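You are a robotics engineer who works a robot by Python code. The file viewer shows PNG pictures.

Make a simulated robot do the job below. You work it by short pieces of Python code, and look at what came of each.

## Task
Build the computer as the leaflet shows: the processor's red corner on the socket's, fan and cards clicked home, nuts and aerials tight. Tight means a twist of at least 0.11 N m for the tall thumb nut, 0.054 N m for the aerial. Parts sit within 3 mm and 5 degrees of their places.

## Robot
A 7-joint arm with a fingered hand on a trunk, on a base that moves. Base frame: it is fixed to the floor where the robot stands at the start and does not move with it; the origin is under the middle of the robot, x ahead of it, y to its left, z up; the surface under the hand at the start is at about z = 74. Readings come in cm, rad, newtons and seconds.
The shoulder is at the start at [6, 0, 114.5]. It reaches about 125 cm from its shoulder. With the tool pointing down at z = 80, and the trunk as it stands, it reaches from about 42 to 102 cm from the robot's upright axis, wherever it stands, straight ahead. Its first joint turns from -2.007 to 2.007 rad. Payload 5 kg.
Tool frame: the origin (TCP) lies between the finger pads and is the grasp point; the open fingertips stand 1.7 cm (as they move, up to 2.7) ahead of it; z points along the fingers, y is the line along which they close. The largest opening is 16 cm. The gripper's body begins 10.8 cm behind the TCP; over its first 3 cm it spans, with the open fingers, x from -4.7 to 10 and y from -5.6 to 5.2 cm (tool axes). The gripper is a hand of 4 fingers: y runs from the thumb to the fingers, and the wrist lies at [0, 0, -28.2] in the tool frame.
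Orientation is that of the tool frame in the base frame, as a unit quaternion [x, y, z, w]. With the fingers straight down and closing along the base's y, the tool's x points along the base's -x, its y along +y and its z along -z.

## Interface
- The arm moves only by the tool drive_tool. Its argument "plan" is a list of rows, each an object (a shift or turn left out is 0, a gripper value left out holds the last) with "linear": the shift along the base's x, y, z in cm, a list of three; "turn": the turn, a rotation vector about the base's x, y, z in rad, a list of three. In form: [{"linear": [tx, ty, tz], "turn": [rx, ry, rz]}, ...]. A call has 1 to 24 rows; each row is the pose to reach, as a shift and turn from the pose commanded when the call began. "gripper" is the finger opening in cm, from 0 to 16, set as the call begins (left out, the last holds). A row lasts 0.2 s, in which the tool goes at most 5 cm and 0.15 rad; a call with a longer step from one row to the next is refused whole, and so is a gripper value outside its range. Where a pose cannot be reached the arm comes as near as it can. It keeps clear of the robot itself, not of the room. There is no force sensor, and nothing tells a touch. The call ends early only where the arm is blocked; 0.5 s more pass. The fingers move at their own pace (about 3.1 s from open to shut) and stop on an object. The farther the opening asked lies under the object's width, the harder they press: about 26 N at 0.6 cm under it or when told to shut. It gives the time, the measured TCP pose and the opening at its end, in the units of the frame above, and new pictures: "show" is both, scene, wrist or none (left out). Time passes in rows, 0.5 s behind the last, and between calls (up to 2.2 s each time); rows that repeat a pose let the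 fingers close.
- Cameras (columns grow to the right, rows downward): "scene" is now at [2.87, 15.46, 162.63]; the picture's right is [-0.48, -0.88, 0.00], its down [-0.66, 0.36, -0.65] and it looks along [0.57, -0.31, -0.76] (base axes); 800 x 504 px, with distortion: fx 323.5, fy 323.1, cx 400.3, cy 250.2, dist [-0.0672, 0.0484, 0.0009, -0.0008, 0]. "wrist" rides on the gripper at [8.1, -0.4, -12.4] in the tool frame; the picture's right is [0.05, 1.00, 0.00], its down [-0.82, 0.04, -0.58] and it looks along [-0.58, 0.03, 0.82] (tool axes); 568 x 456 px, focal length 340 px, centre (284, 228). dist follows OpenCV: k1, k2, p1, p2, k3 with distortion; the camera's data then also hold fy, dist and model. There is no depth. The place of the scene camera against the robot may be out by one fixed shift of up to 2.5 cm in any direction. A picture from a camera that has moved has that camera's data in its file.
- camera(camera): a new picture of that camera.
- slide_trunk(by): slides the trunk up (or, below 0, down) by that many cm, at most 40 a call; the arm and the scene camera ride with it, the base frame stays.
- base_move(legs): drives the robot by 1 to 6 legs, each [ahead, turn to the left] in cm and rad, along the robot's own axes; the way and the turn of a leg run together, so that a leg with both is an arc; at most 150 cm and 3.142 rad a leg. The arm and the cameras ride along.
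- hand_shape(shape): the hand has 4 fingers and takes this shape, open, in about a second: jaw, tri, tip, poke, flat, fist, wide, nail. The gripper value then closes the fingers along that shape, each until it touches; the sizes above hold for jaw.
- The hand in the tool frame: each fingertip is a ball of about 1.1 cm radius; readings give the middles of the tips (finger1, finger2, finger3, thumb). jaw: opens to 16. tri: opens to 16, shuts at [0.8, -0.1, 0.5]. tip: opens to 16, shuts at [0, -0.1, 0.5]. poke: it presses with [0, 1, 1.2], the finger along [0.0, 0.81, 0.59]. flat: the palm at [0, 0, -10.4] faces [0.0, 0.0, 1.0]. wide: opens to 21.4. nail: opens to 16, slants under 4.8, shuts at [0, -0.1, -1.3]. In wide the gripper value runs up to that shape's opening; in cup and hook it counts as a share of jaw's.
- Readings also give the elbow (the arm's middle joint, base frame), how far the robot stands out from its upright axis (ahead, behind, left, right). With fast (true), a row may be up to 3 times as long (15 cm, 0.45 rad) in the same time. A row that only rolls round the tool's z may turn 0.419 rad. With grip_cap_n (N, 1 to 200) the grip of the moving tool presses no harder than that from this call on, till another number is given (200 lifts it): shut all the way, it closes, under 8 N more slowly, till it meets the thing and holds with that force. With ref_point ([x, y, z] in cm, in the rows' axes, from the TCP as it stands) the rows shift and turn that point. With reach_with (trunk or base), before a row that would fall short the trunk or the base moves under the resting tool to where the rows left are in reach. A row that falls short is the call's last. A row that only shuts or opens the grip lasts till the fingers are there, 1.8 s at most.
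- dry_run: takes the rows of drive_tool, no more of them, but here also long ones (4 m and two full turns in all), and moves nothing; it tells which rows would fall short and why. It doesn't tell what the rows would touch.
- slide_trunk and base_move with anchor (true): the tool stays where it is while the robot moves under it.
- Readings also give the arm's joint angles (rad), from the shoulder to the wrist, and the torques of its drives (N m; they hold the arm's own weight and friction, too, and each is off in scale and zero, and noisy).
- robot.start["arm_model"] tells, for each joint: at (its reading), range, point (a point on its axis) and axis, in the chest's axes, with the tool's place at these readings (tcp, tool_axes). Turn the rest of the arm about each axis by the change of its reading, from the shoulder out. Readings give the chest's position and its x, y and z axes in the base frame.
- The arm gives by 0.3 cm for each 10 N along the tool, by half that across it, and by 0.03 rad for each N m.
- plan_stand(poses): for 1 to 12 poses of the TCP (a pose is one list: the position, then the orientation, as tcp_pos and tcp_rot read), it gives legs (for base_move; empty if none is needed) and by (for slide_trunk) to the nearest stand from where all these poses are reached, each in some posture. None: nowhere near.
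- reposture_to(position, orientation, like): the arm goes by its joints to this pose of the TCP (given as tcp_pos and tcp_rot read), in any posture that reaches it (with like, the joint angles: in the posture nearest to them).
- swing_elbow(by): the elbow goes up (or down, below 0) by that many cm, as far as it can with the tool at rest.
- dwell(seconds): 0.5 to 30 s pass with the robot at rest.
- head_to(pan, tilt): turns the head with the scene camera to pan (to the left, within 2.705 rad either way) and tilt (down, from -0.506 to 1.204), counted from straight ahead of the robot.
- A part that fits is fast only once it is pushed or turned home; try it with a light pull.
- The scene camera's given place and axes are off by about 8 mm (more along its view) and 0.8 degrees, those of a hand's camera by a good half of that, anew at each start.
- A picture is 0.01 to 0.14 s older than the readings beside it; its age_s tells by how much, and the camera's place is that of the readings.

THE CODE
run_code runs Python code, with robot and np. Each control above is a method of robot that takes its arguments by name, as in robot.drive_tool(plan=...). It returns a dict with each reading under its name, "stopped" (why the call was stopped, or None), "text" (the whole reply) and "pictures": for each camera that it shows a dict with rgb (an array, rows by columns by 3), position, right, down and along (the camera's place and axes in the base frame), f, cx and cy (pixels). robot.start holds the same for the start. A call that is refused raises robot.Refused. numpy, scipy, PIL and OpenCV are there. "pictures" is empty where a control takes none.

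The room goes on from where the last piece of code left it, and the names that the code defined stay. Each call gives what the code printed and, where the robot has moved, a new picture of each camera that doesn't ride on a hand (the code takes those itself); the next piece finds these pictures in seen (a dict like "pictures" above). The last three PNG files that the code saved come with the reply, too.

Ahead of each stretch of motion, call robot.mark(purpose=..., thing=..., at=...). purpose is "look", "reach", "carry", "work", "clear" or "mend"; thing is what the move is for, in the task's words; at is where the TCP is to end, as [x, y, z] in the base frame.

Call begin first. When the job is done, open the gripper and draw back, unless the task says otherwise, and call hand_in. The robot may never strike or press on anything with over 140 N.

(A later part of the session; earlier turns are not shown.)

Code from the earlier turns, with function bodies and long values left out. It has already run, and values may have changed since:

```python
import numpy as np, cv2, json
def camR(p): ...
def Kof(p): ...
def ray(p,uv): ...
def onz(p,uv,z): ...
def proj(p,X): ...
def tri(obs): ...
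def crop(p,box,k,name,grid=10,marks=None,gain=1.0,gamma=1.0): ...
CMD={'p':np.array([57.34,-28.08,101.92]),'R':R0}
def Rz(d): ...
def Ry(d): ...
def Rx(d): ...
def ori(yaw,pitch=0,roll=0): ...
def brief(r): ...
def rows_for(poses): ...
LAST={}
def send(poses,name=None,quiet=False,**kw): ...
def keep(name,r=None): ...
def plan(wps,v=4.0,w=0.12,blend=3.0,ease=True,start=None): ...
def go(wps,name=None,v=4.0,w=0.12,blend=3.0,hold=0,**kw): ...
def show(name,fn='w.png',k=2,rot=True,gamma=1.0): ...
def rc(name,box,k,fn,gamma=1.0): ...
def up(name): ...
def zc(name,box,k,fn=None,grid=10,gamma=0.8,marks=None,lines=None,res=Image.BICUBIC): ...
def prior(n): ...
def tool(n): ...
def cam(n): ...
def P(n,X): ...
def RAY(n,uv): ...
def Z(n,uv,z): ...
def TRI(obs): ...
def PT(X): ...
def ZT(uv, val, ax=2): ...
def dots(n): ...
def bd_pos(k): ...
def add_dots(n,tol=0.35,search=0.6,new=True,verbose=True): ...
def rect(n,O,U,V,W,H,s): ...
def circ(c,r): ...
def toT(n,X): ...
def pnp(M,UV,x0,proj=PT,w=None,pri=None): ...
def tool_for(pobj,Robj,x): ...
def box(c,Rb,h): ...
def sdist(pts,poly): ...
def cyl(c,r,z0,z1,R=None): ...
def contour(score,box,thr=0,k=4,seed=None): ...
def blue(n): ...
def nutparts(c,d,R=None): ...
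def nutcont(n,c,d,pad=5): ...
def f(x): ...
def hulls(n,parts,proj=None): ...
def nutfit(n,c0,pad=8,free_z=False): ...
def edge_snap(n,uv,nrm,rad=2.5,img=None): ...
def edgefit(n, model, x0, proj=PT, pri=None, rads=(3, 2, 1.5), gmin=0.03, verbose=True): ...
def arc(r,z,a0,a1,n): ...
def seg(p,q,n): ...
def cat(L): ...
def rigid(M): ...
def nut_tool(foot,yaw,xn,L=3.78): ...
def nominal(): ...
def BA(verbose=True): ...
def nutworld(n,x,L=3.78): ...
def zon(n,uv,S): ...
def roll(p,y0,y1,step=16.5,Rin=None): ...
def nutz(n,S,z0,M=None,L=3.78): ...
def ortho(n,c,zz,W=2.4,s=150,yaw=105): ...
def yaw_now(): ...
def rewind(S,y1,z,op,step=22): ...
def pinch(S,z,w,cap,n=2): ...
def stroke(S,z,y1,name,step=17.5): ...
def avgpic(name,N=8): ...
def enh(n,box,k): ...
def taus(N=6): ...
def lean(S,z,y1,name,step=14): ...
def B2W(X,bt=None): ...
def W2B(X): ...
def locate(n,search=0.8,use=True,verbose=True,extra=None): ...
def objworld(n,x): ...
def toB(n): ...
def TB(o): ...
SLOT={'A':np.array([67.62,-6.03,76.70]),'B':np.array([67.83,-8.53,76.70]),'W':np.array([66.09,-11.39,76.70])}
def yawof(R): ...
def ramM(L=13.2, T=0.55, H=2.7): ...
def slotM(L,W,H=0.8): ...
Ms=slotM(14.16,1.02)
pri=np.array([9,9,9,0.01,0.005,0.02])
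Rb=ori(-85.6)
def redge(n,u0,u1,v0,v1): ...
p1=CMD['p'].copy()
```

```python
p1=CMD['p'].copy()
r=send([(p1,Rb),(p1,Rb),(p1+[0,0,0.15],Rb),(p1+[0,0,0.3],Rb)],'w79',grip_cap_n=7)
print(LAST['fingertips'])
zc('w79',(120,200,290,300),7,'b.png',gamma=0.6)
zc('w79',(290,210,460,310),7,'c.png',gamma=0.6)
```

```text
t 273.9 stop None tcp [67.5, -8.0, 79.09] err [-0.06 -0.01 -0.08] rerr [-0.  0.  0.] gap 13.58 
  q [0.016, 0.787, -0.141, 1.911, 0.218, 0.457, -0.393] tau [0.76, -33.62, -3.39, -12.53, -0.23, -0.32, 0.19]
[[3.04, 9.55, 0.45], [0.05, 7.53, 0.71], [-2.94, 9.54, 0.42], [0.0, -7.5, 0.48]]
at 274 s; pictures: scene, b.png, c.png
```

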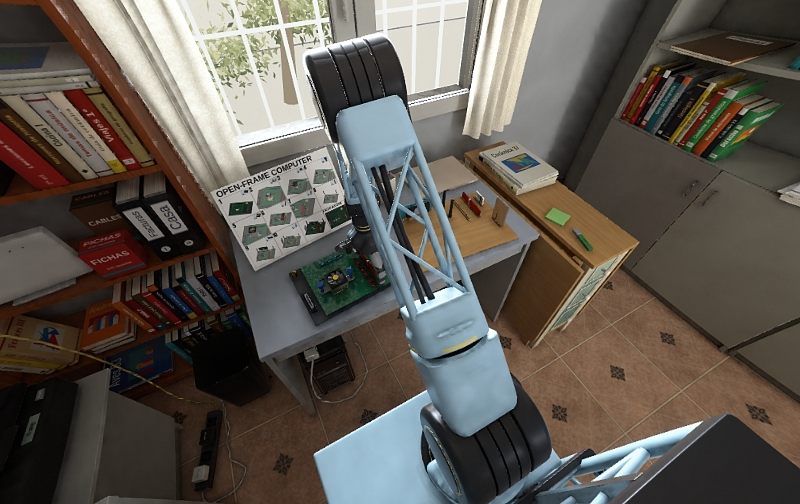

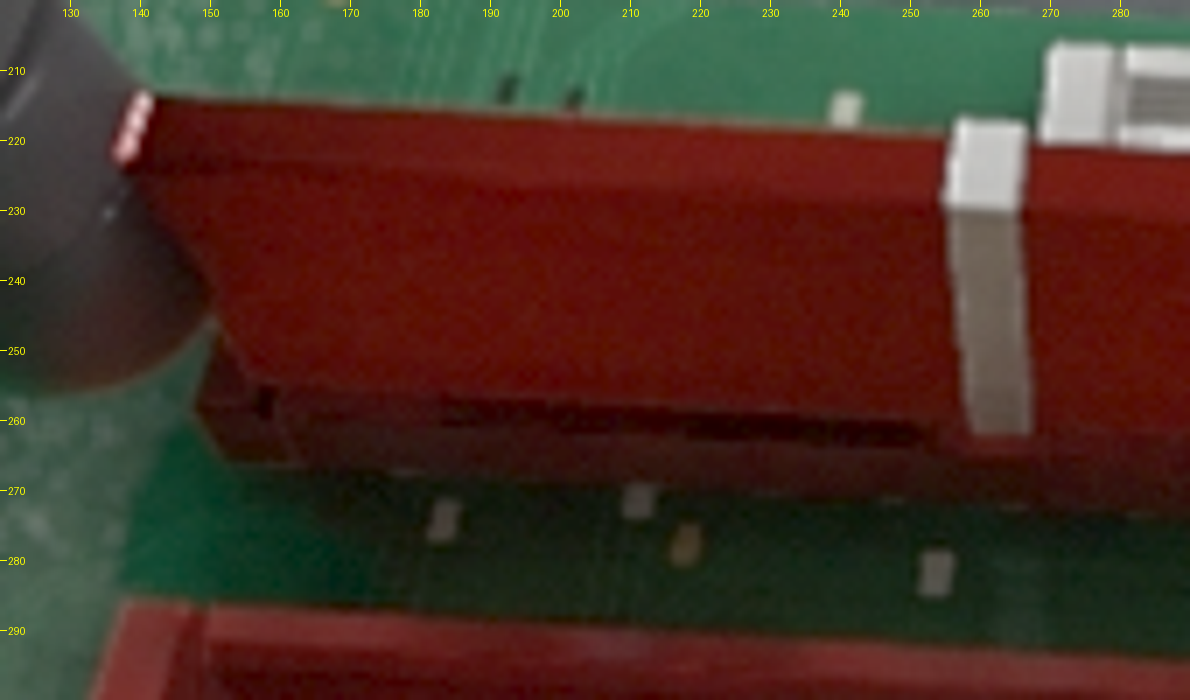

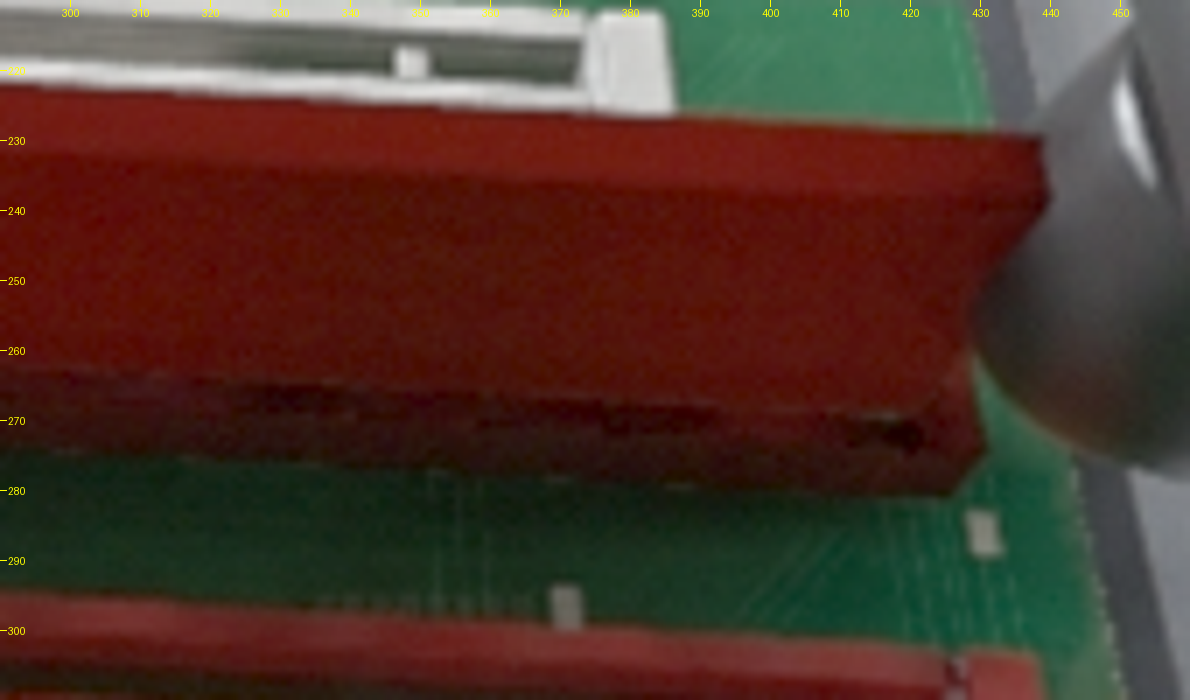

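```python
p0=CMD['p'].copy()
robot.mark(purpose='clear',thing='first RAM stick',at=[p0[0],p0[1],84])
r=send([(p0,Rb),(p0+[0,0,0.1],Rb),(p0+[0,0,1.5],Rb),(p0+[0,0,4.5],Rb)],'w80',gripper=14.7,grip_cap_n=200)
locate('w80')
show('w80','a.png',gamma=0.7)
g=np.array([78.03,-58.33,77.95])
robot.mark(purpose='reach',thing='second RAM stick',at=list(g))
R1=ori(-94.85)
ps=plan([([69,-15,88.5],ori(-87)),([76.8,-50,89],ori(-94)),(g+[0,0,9.5],R1),(g+[0,0,1.5],R1)],v=4.0)
ps+=[(g+[0,0,0.5],R1),(g,R1)]
for p,R in ps: print(np.round(p,1),end=' ')
r=send(ps,'w81')
show('w81','b.png',gamma=0.7)
```

```text
t 276.0 stop None tcp [67.4, -8.02, 83.8] err [-0.16 -0.03  0.13] rerr [-0. -0.  0.] gap 14.74 
  q [0.003, 0.707, -0.157, 1.927, 0.202, 0.52, -0.38] tau [-0.1, -29.61, -3.03, -12.6, -0.27, -0.6, 0.21]
w80 matched 21 of 25 board [-0.16  0.44 -0.48] mean [-0.12  0.48 -0.53] tool-cmd [-0.01  0.02  0.08] [-0. -0.  0.]
[67.8 -9.  84.4] [ 68.4 -12.   86.4] [ 69.1 -15.3  88.1] [ 69.9 -19.   88.6] [ 70.8 -22.9  88.6] [ 71.6 -26.7  88.7] [ 72.5 -30.6  88.7] [ 73.3 -34.4  88.8] [ 74.2 -38.3  88.8] [ 75.  -42.1  88.9] [ 75.9 -46.   88.9] [ 76.7 -49.8  88.8] [ 77.3 -53.7  88.3] [ 77.8 -57.1  87.2] [ 78.  -58.3  84.3] [ 78.  -58.3  80.7] [ 78.  -58.3  79.4] [ 78.  -58.3  78.4] [ 78.  -58.3  78. ] t 280.2 stop None tcp [77.97, -58.45, 77.96] err [-0.06 -0.12  0.01] rerr [-0.  0.  0.] gap 14.74 
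  q [0.616, 1.332, -0.197, 0.696, 0.209, 1.129, -0.672] tau [0.54, -42.85, -3.11, -19.0, -0.2, -0.69, 0.11]
at 280 s; pictures: scene, a.png, b.png
```

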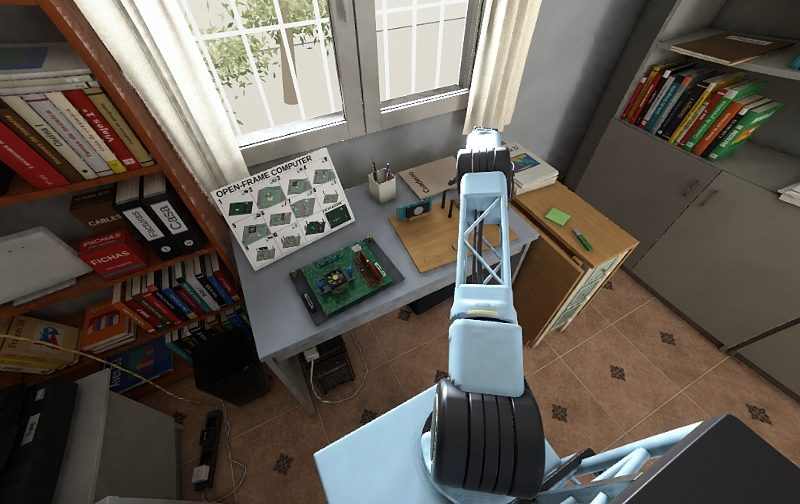

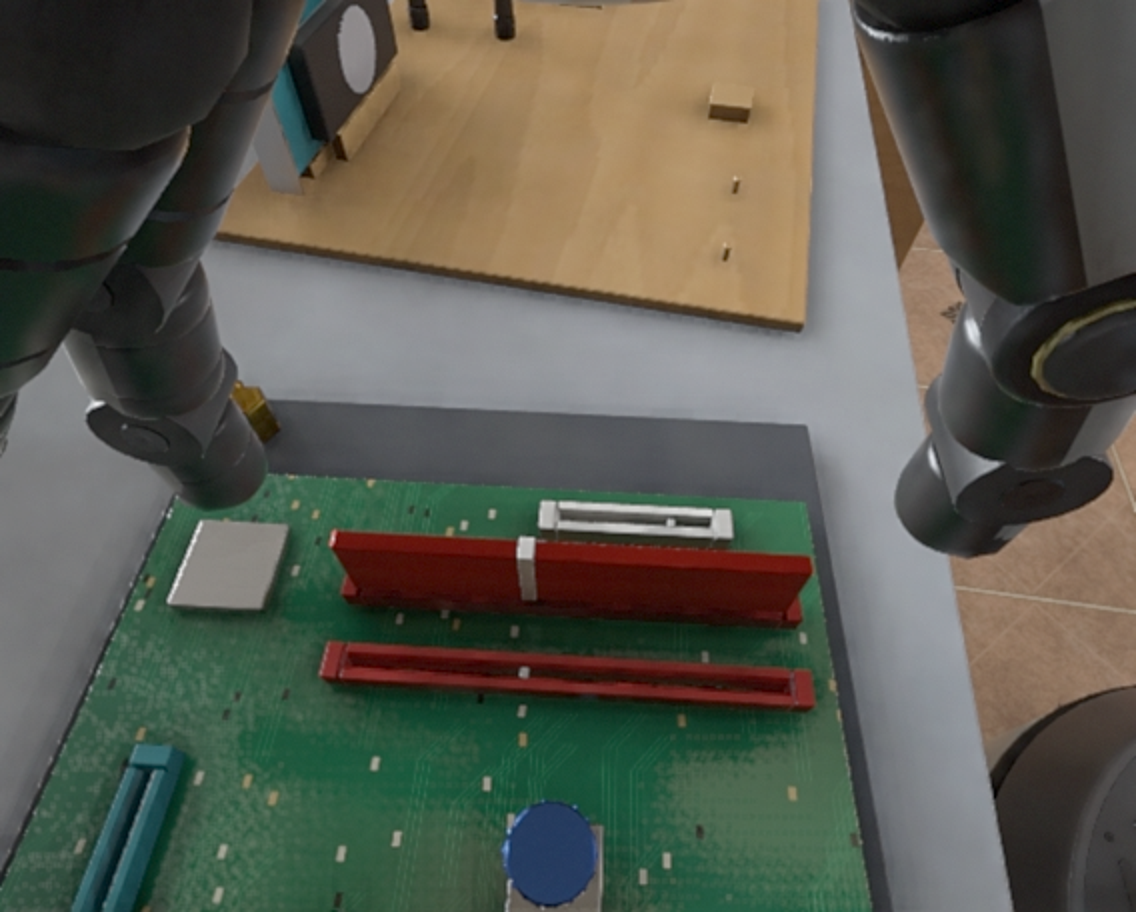

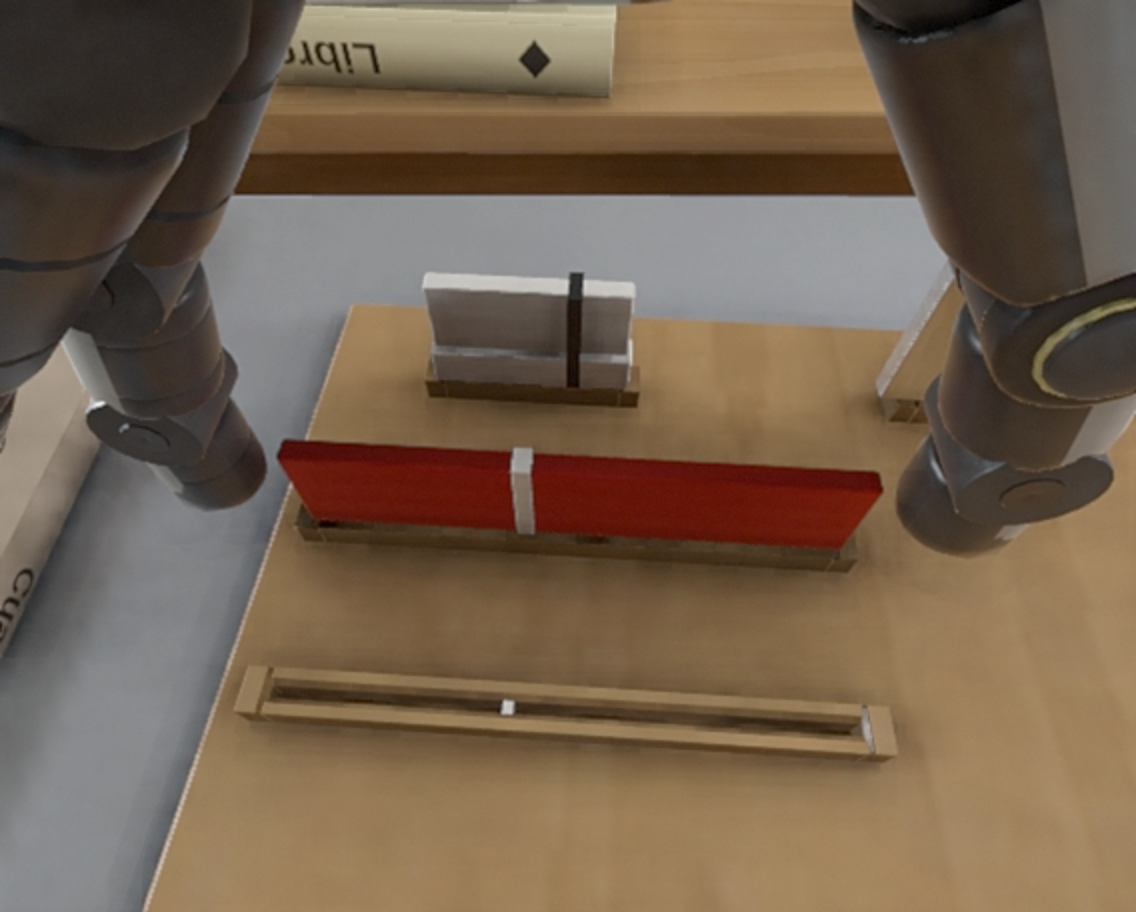

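```python
zc('w81',(130,205,290,285),7,'a.png',gamma=0.6)
zc('w81',(290,220,450,300),7,'b.png',gamma=0.6)
zc('w81',(200,125,330,215),9,'c.png',gamma=0.8)
```

```text
at 280 s; pictures: a.png, b.png, c.png
```

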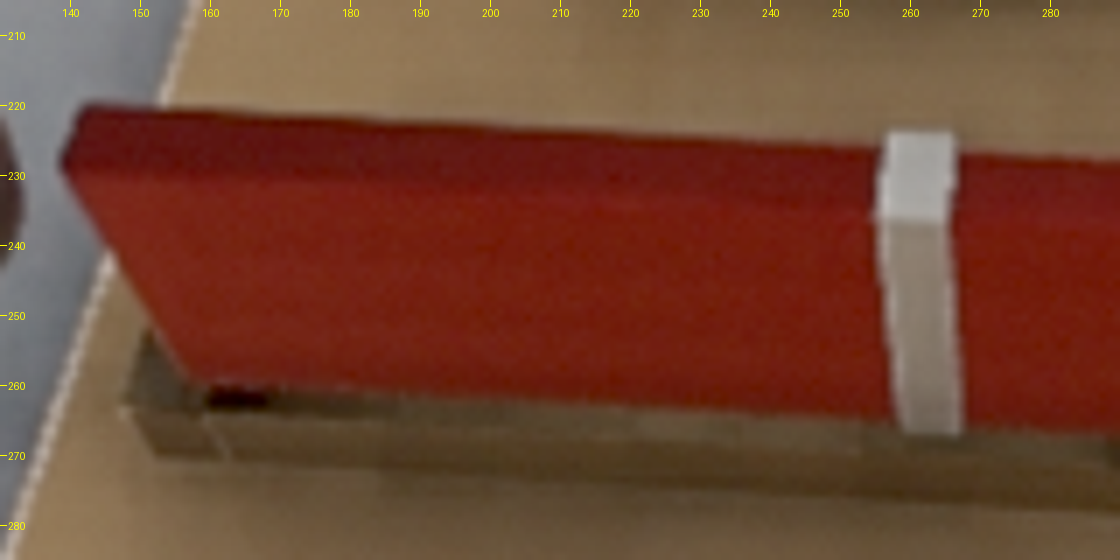

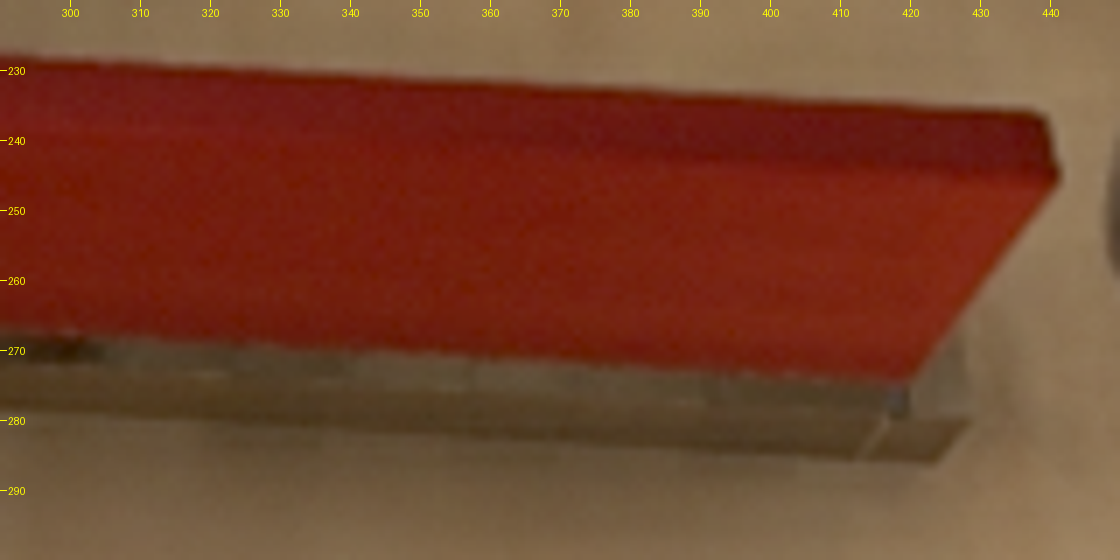

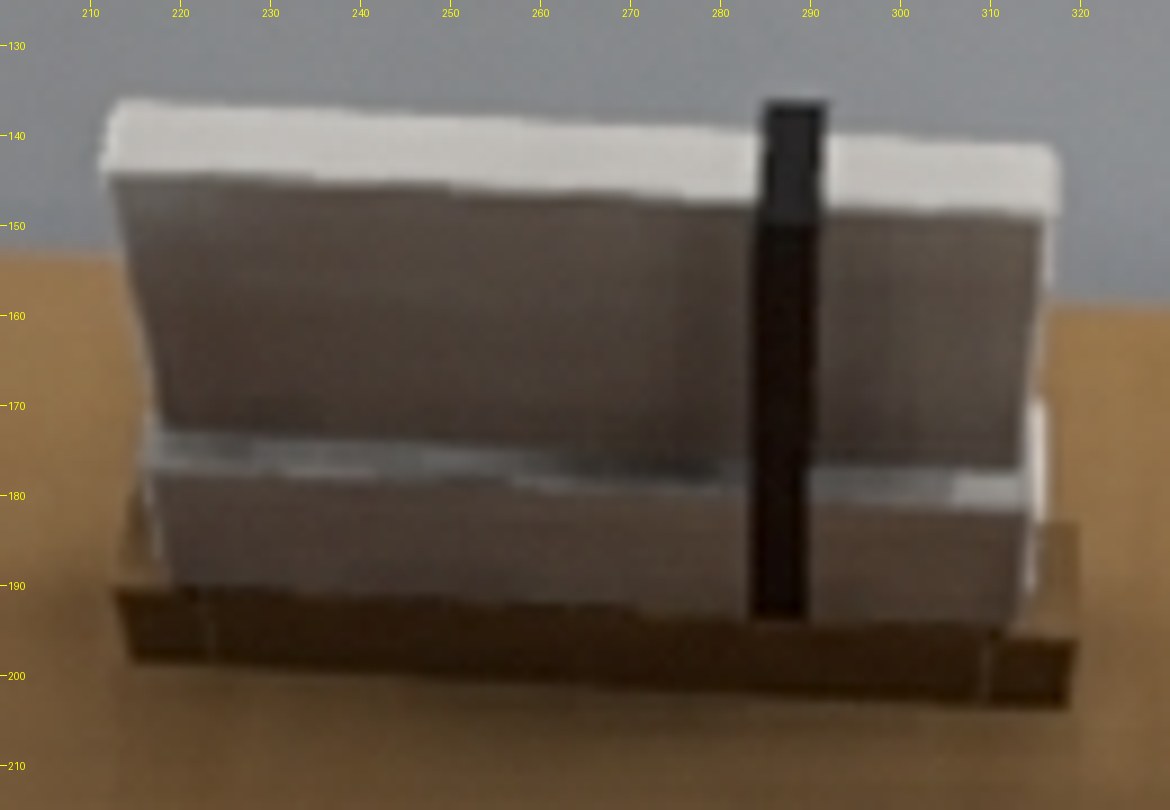

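```python
xc=pnp(ramM(13.2),np.array([(141.8,219.5),(138.3,229),(439.2,236),(441.5,245.3),(157.2,259),(420.3,274.5)]),np.zeros(6))
xh=pnp(Ms[[1,3,4,5]],np.array([(147.3,263),(428.8,279.6),(152.2,270.3),(423.7,286.3)]),np.array([0,0,2.5,0,0,0]),pri=pri)
print(LAST['fingertips'])
if abs(xc[0])<0.12:
    r=send([(g,R1)]*4,'w82',gripper=12.0,grip_cap_n=200)
    print(LAST['fingertips'])
    show('w82','a.png',gamma=0.7)
```

```text
pos [ 0.06  0.02 -0.2 ] rot deg [ 0.21 -0.15  0.24] sd [0.01 0.03 0.02] [0.42 0.41 0.27] res 0.74
pos [-0.01  0.03  2.68] rot deg [ 0.06 -0.    0.16] sd [0.01 0.03 0.02] [0.53 0.28 0.28] res 0.23
[[2.99, 12.49, -1.48], [-0.03, 8.42, 0.7], [-3.03, 12.4, -1.53], [-0.02, -8.67, 0.38]]
t 282.1 stop None tcp [77.95, -58.45, 77.97] err [-0.08 -0.12  0.02] rerr [0.   0.01 0.  ] gap 13.25 
  q [0.616, 1.332, -0.197, 0.696, 0.209, 1.131, -0.67] tau [0.55, -42.29, -2.76, -18.31, -0.13, -0.59, 0.13]
[[3.02, 9.71, 0.42], [-0.05, 7.45, 0.73], [-3.02, 9.79, 0.23], [0.03, -7.59, 0.55]]
at 282 s; pictures: scene, a.png
```

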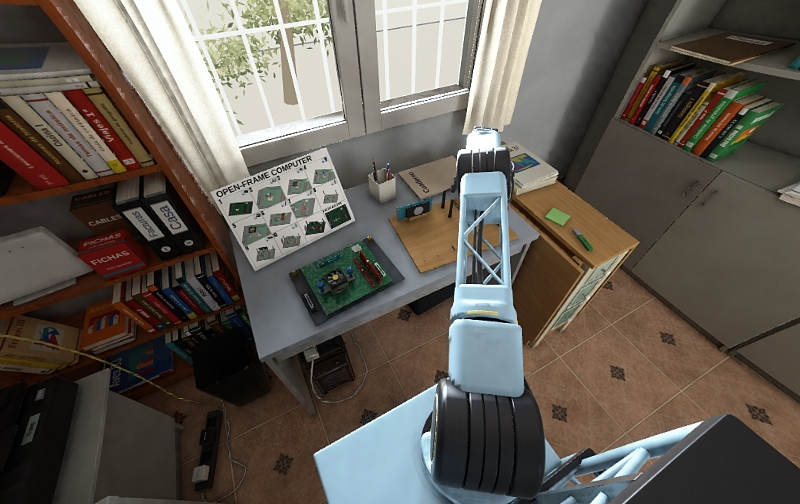

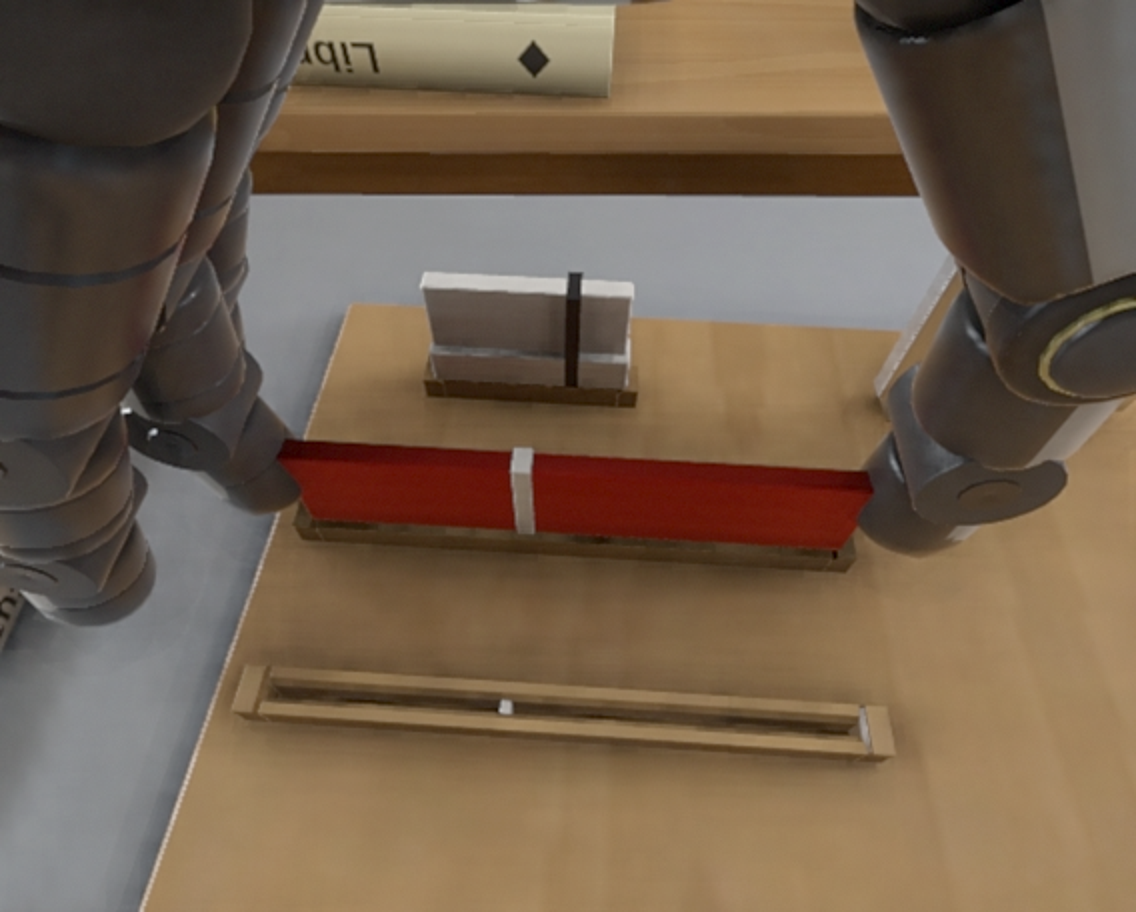

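```python
SA=np.ravel(B2W(SLOT['A'])); print(SA)
Rb=ori(-85.45)
robot.mark(purpose='carry',thing='second RAM stick',at=[SA[0],SA[1],79.2])
p0=CMD['p'].copy()
h=np.array([SA[0]-0.08,SA[1]-0.11,80.3])
poses=[(p0+[0,0,d],R1) for d in (0.25,0.8,1.8)]
rest=plan([(p0+[0,0,11.3],R1),([73,-27,89.3],ori(-89)),([h[0],h[1],87.0],Rb),(h+[0,0,1.3],Rb)],v=4.3,start=poses[-1])
rest+=[(h+[0,0,0.4],Rb),(h,Rb)]
for p,R in rest: print(np.round(p,1),end=' ')
print(len(poses+rest))
assert len(poses+rest)<=24
r=send(poses+rest,'w83')
print(LAST['fingertips'])
locate('w83'); print('by map',toT('w83',np.ravel(B2W(SLOT['A']))))
show('w83','a.png',gamma=0.7)
zc('w83',(130,210,290,300),7,'b.png',gamma=0.6)
zc('w83',(290,220,450,310),7,'c.png',gamma=0.6)
```

```text
[67.45 -5.53 76.7 ]
[ 78.  -58.3  81.1] [ 78.  -58.3  84.9] [ 77.9 -57.6  88.3] [ 77.4 -54.4  89.3] [ 76.7 -50.2  89.3] [ 76.1 -46.1  89.3] [ 75.4 -42.   89.3] [ 74.7 -37.9  89.3] [ 74.1 -33.7  89.3] [ 73.4 -29.6  89.3] [ 72.6 -25.5  89.1] [ 71.5 -21.5  88.7] [ 70.5 -17.5  88.3] [ 69.4 -13.4  87.8] [68.4 -9.4 87.4] [67.5 -6.3 86.1] [67.4 -5.6 83. ] [67.4 -5.6 81.6] [67.4 -5.6 80.7] [67.4 -5.6 80.3] 23
t 287.2 stop None tcp [67.42, -5.65, 80.23] err [ 0.05 -0.01 -0.07] rerr [ 0.  0. -0.] gap 13.3 
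  q [-0.026, 0.763, -0.15, 1.929, 0.234, 0.468, -0.368] tau [0.64, -30.51, -2.58, -12.49, -0.21, -0.66, 0.12]
[[2.96, 9.47, 0.41], [0.02, 7.31, 0.78], [-2.92, 9.58, 0.37], [0.03, -7.59, 0.55]]
w83 matched 13 of 14 board [-0.05  0.53 -0.51] mean [-0.11  0.48 -0.53] tool-cmd [ 0.   -0.02 -0.04] [ 0.  0. -0.]
by map [0.12 0.09 3.56]
at 287 s; pictures: scene, a.png, b.png, c.png
```

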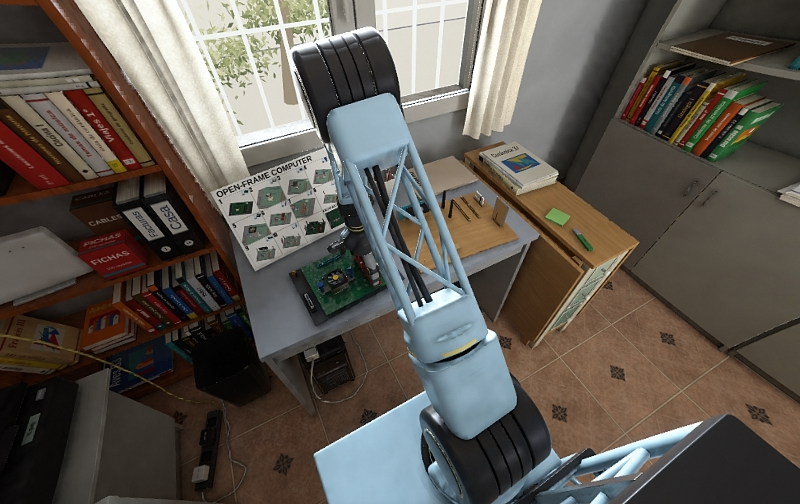

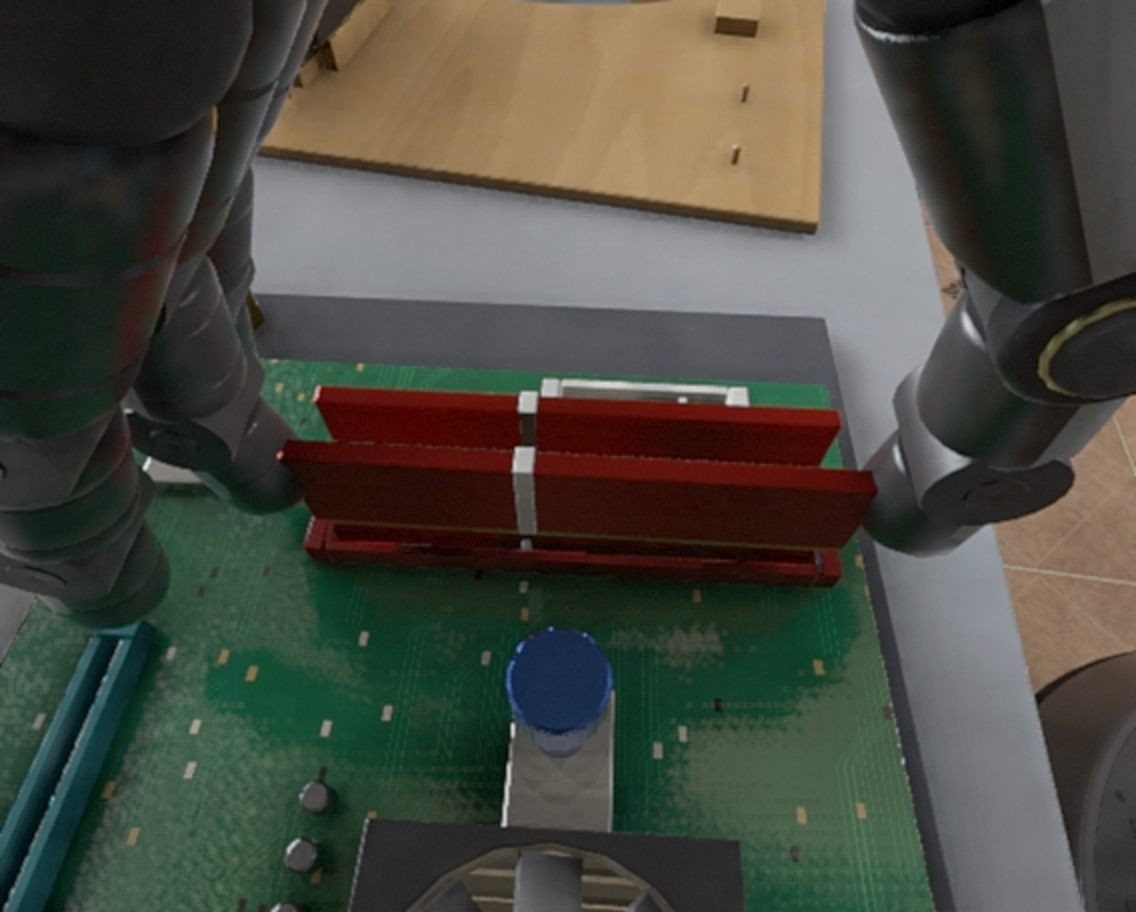

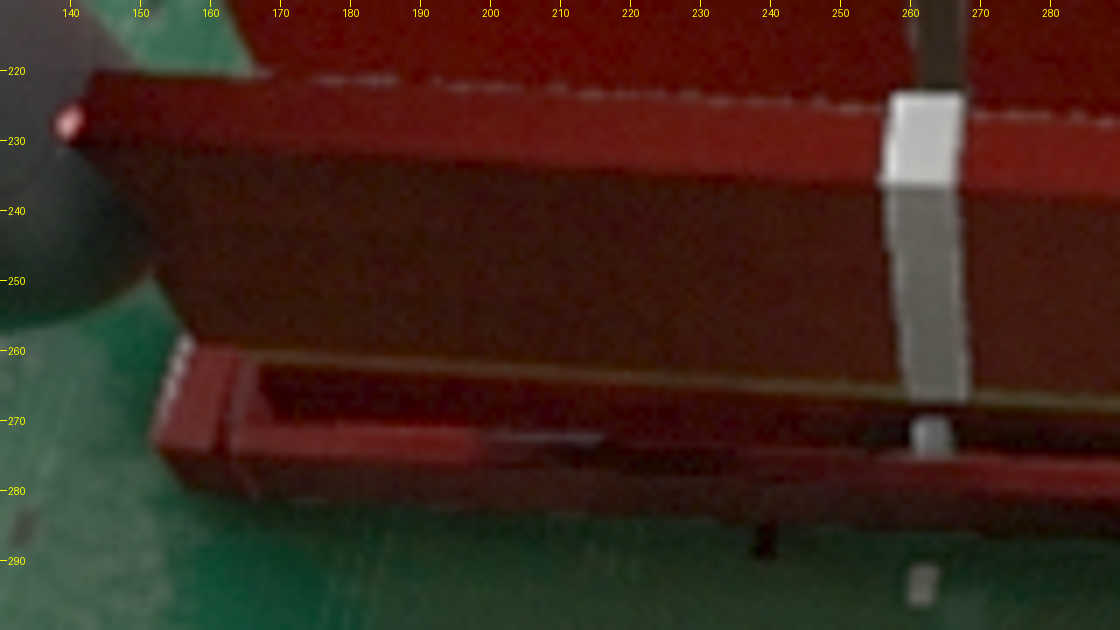

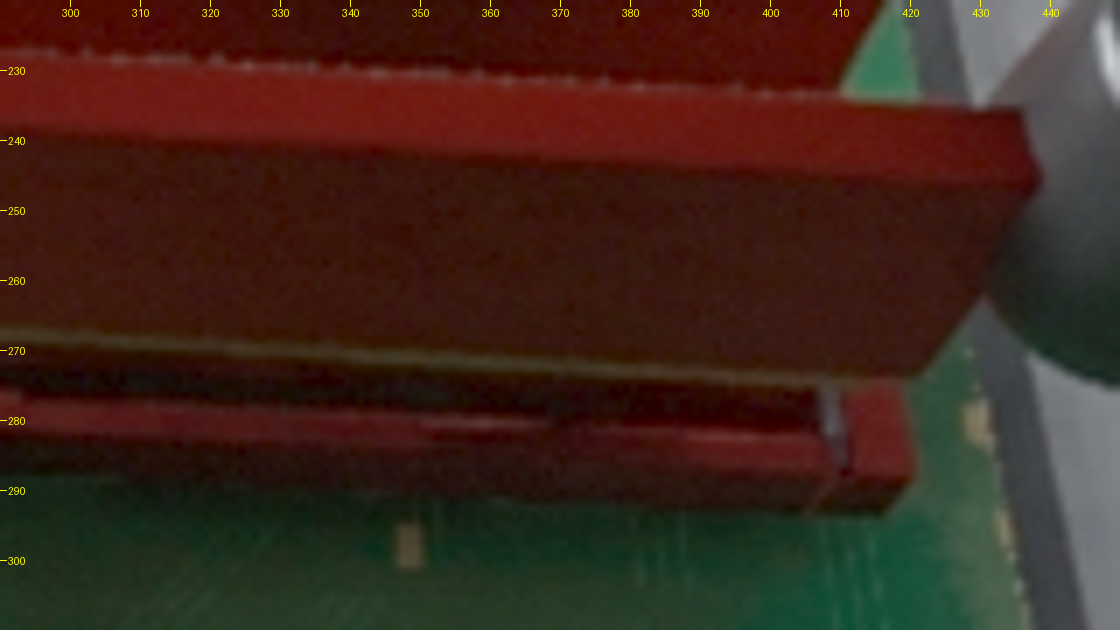

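```python
xs=pnp(Ms[[1,3,4,5]],np.array([(151.3,273.3),(420.7,288.3),(156.3,279.8),(416.5,293.8)]),np.array([0,0,3.6,0,0,0]),pri=pri)
for uv in [(157.2,259),(420.3,274.5),(157.5,258.7),(421.3,274)]: print(ZT(uv,2.55))
```

```text
pos [0.04 0.11 3.64] rot deg [ 0.23 -0.05 -0.08] sd [0.01 0.03 0.03] [0.53 0.28 0.26] res 0.4
[0.29 6.61 2.55]
[ 0.33 -6.62  2.55]
[0.27 6.6  2.55]
[ 0.29 -6.67  2.55]
at 287 s; pictures: none, as the robot has not moved
```

```python
Rb=ori(-85.3)
p1=CMD['p']+CMD['R'].apply([0.05,0.03,0])
r=send([(p1+[0,0,-0.3],Rb),(p1+[0,0,-0.7],Rb),(p1+[0,0,-1.1],Rb)],'w84')
zc('w84',(130,210,290,300),7,'b.png',gamma=0.6)
zc('w84',(290,220,450,310),7,'c.png',gamma=0.6)
```

```text
t 287.9 stop None tcp [67.35, -5.58, 79.53] err [-0.04  0.    0.33] rerr [0. 0. 0.] gap 13.29 
  q [-0.023, 0.777, -0.145, 1.923, 0.232, 0.459, -0.374] tau [0.24, -25.63, -1.25, -10.34, -0.13, -0.9, 0.07]
at 288 s; pictures: scene, b.png, c.png
```

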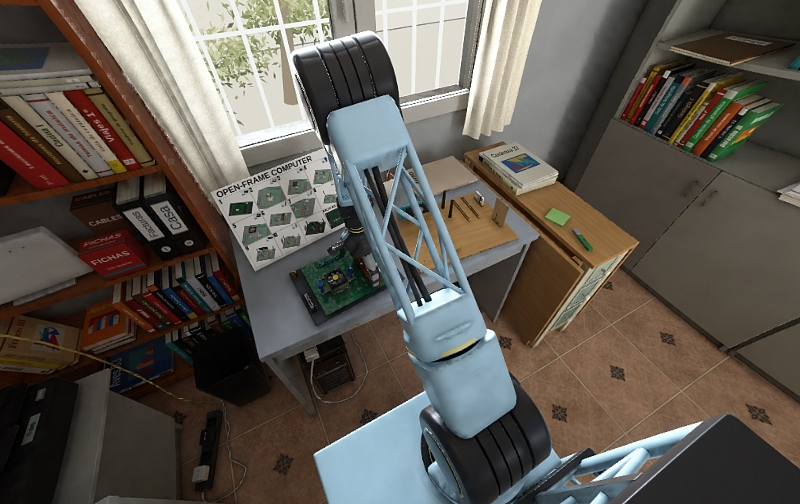

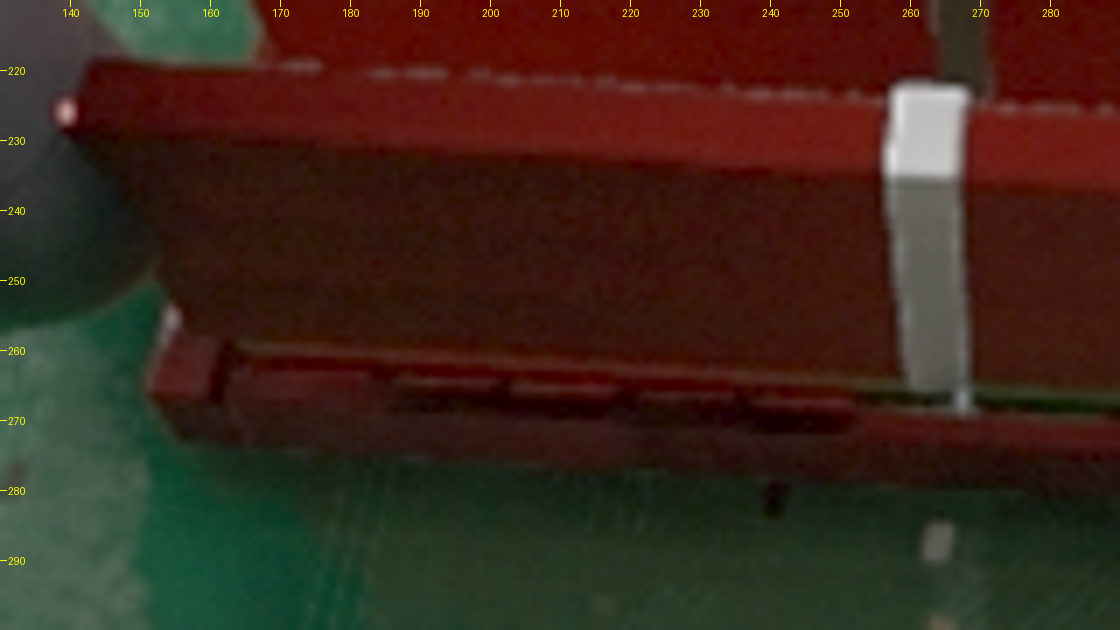

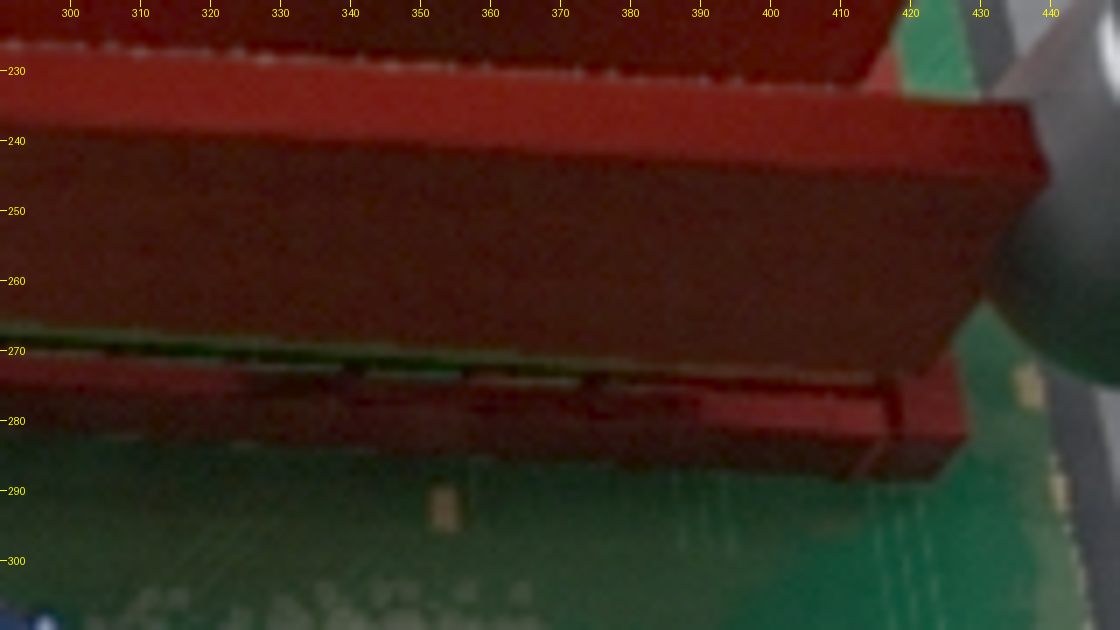

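```python
xs=pnp(Ms[[1,3,4,5]],np.array([(150.8,266.2),(428.3,282.2),(155.5,273),(423.5,288.7)]),np.array([0,0,3.0,0,0,0]),pri=pri)
for uv in [(157.7,257.5),(422,273.3)]: print(ZT(uv,2.5))
```

```text
pos [-0.01 -0.06  2.97] rot deg [ 0.12 -0.02  0.11] sd [0.01 0.03 0.02] [0.53 0.28 0.27] res 0.33
[0.23 6.59 2.5 ]
[ 0.28 -6.69  2.5 ]
at 288 s; pictures: none, as the robot has not moved
```

```python
robot.mark(purpose='work',thing='second RAM stick',at=[67.4,-5.6,78.6])
p1=CMD['p']+CMD['R'].apply([0.0,-0.03,0])
r=send([(p1+[0,0,-0.35],Rb),(p1+[0,0,-0.75],Rb),(p1+[0,0,-1.15],Rb),(p1+[0,0,-1.5],Rb)],'w85')
zc('w85',(120,200,290,300),7,'b.png',gamma=0.6)
zc('w85',(290,210,460,310),7,'c.png',gamma=0.6)
```

```text
t 289.0 stop None tcp [67.54, -5.79, 78.45] err [ 0.18 -0.2   0.75] rerr [-0. -0.  0.] gap 13.17 
  q [-0.019, 0.796, -0.138, 1.918, 0.234, 0.442, -0.375] tau [-0.63, -23.0, -0.33, -7.82, -0.12, -0.69, 0.11]
at 289 s; pictures: scene, b.png, c.png
```

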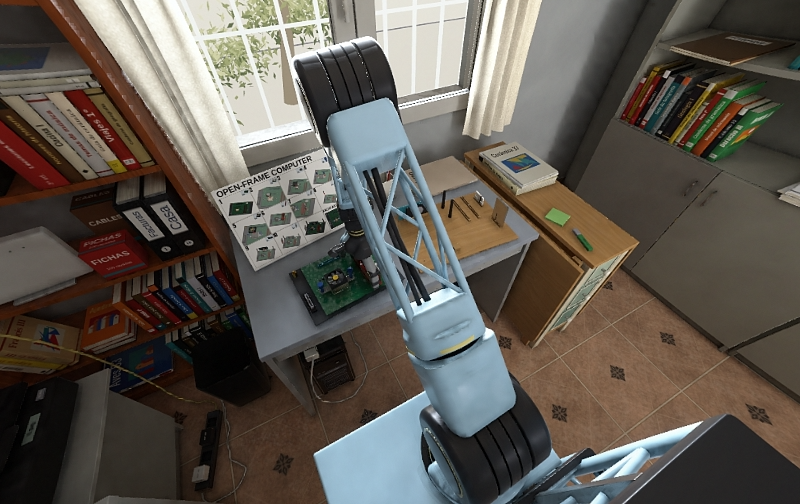

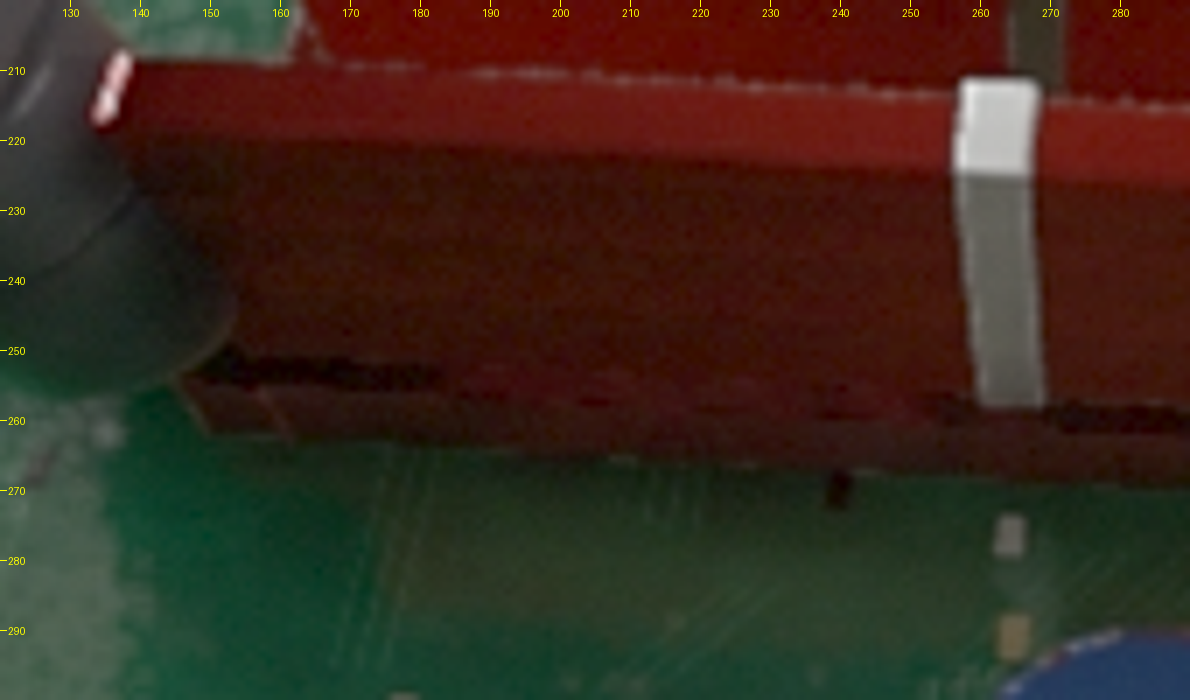

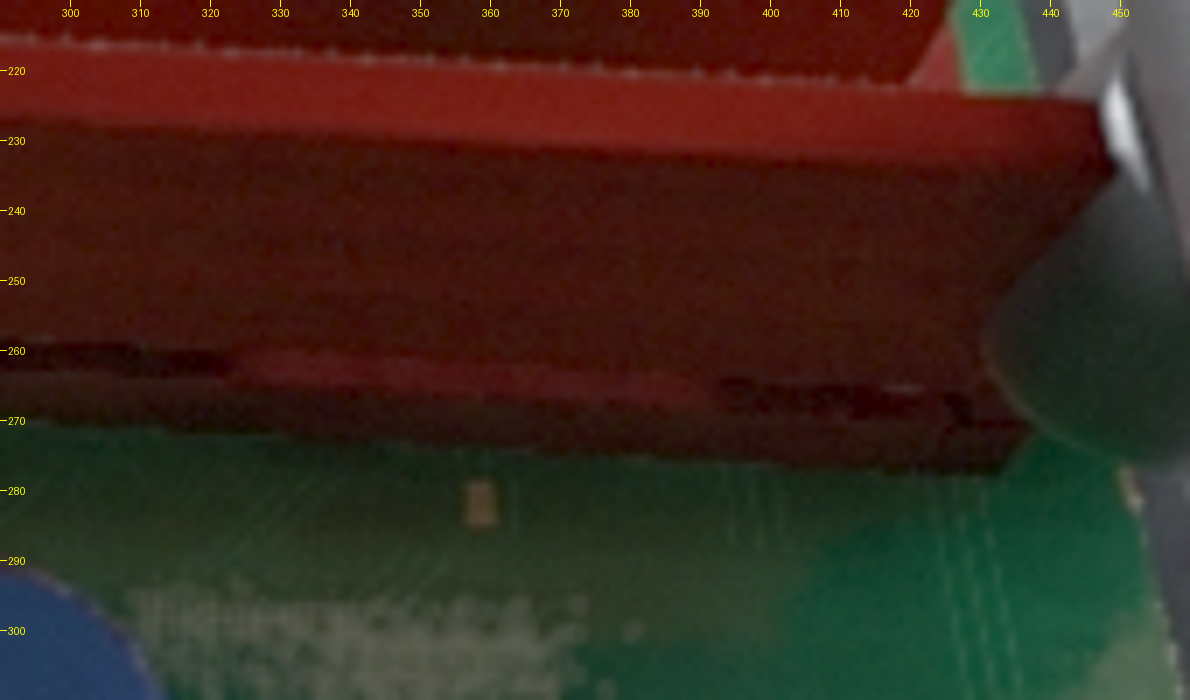

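```python
p1=CMD['p'].copy()
r=send([(p1+[0,0,0.4],Rb),(p1+[0,0,0.72],Rb)],'w86')
p1=CMD['p'].copy()
r=send([(p1+[0,0,0.1],Rb),(p1+[0,0,0.35],Rb),(p1+[0,0,0.6],Rb),(p1+[0,0,0.8],Rb)],'w87',grip_cap_n=7)
zc('w87',(120,200,290,300),7,'b.png',gamma=0.6)
zc('w87',(290,210,460,310),7,'c.png',gamma=0.6)
```

```text
t 289.7 stop None tcp [67.5, -5.54, 78.61] err [0.14 0.05 0.19] rerr [-0. -0.  0.] gap 13.18 
  q [-0.019, 0.792, -0.138, 1.922, 0.234, 0.442, -0.374] tau [-0.6, -28.6, -0.35, -9.9, -0.11, -0.22, 0.13]
t 291.0 stop None tcp [67.4, -5.58, 78.87] err [ 0.04  0.01 -0.35] rerr [0. 0. 0.] gap 13.62 
  q [-0.021, 0.785, -0.141, 1.923, 0.232, 0.45, -0.372] tau [-0.46, -34.39, -2.83, -13.13, -0.25, -0.2, 0.14]
at 291 s; pictures: scene, b.png, c.png
```

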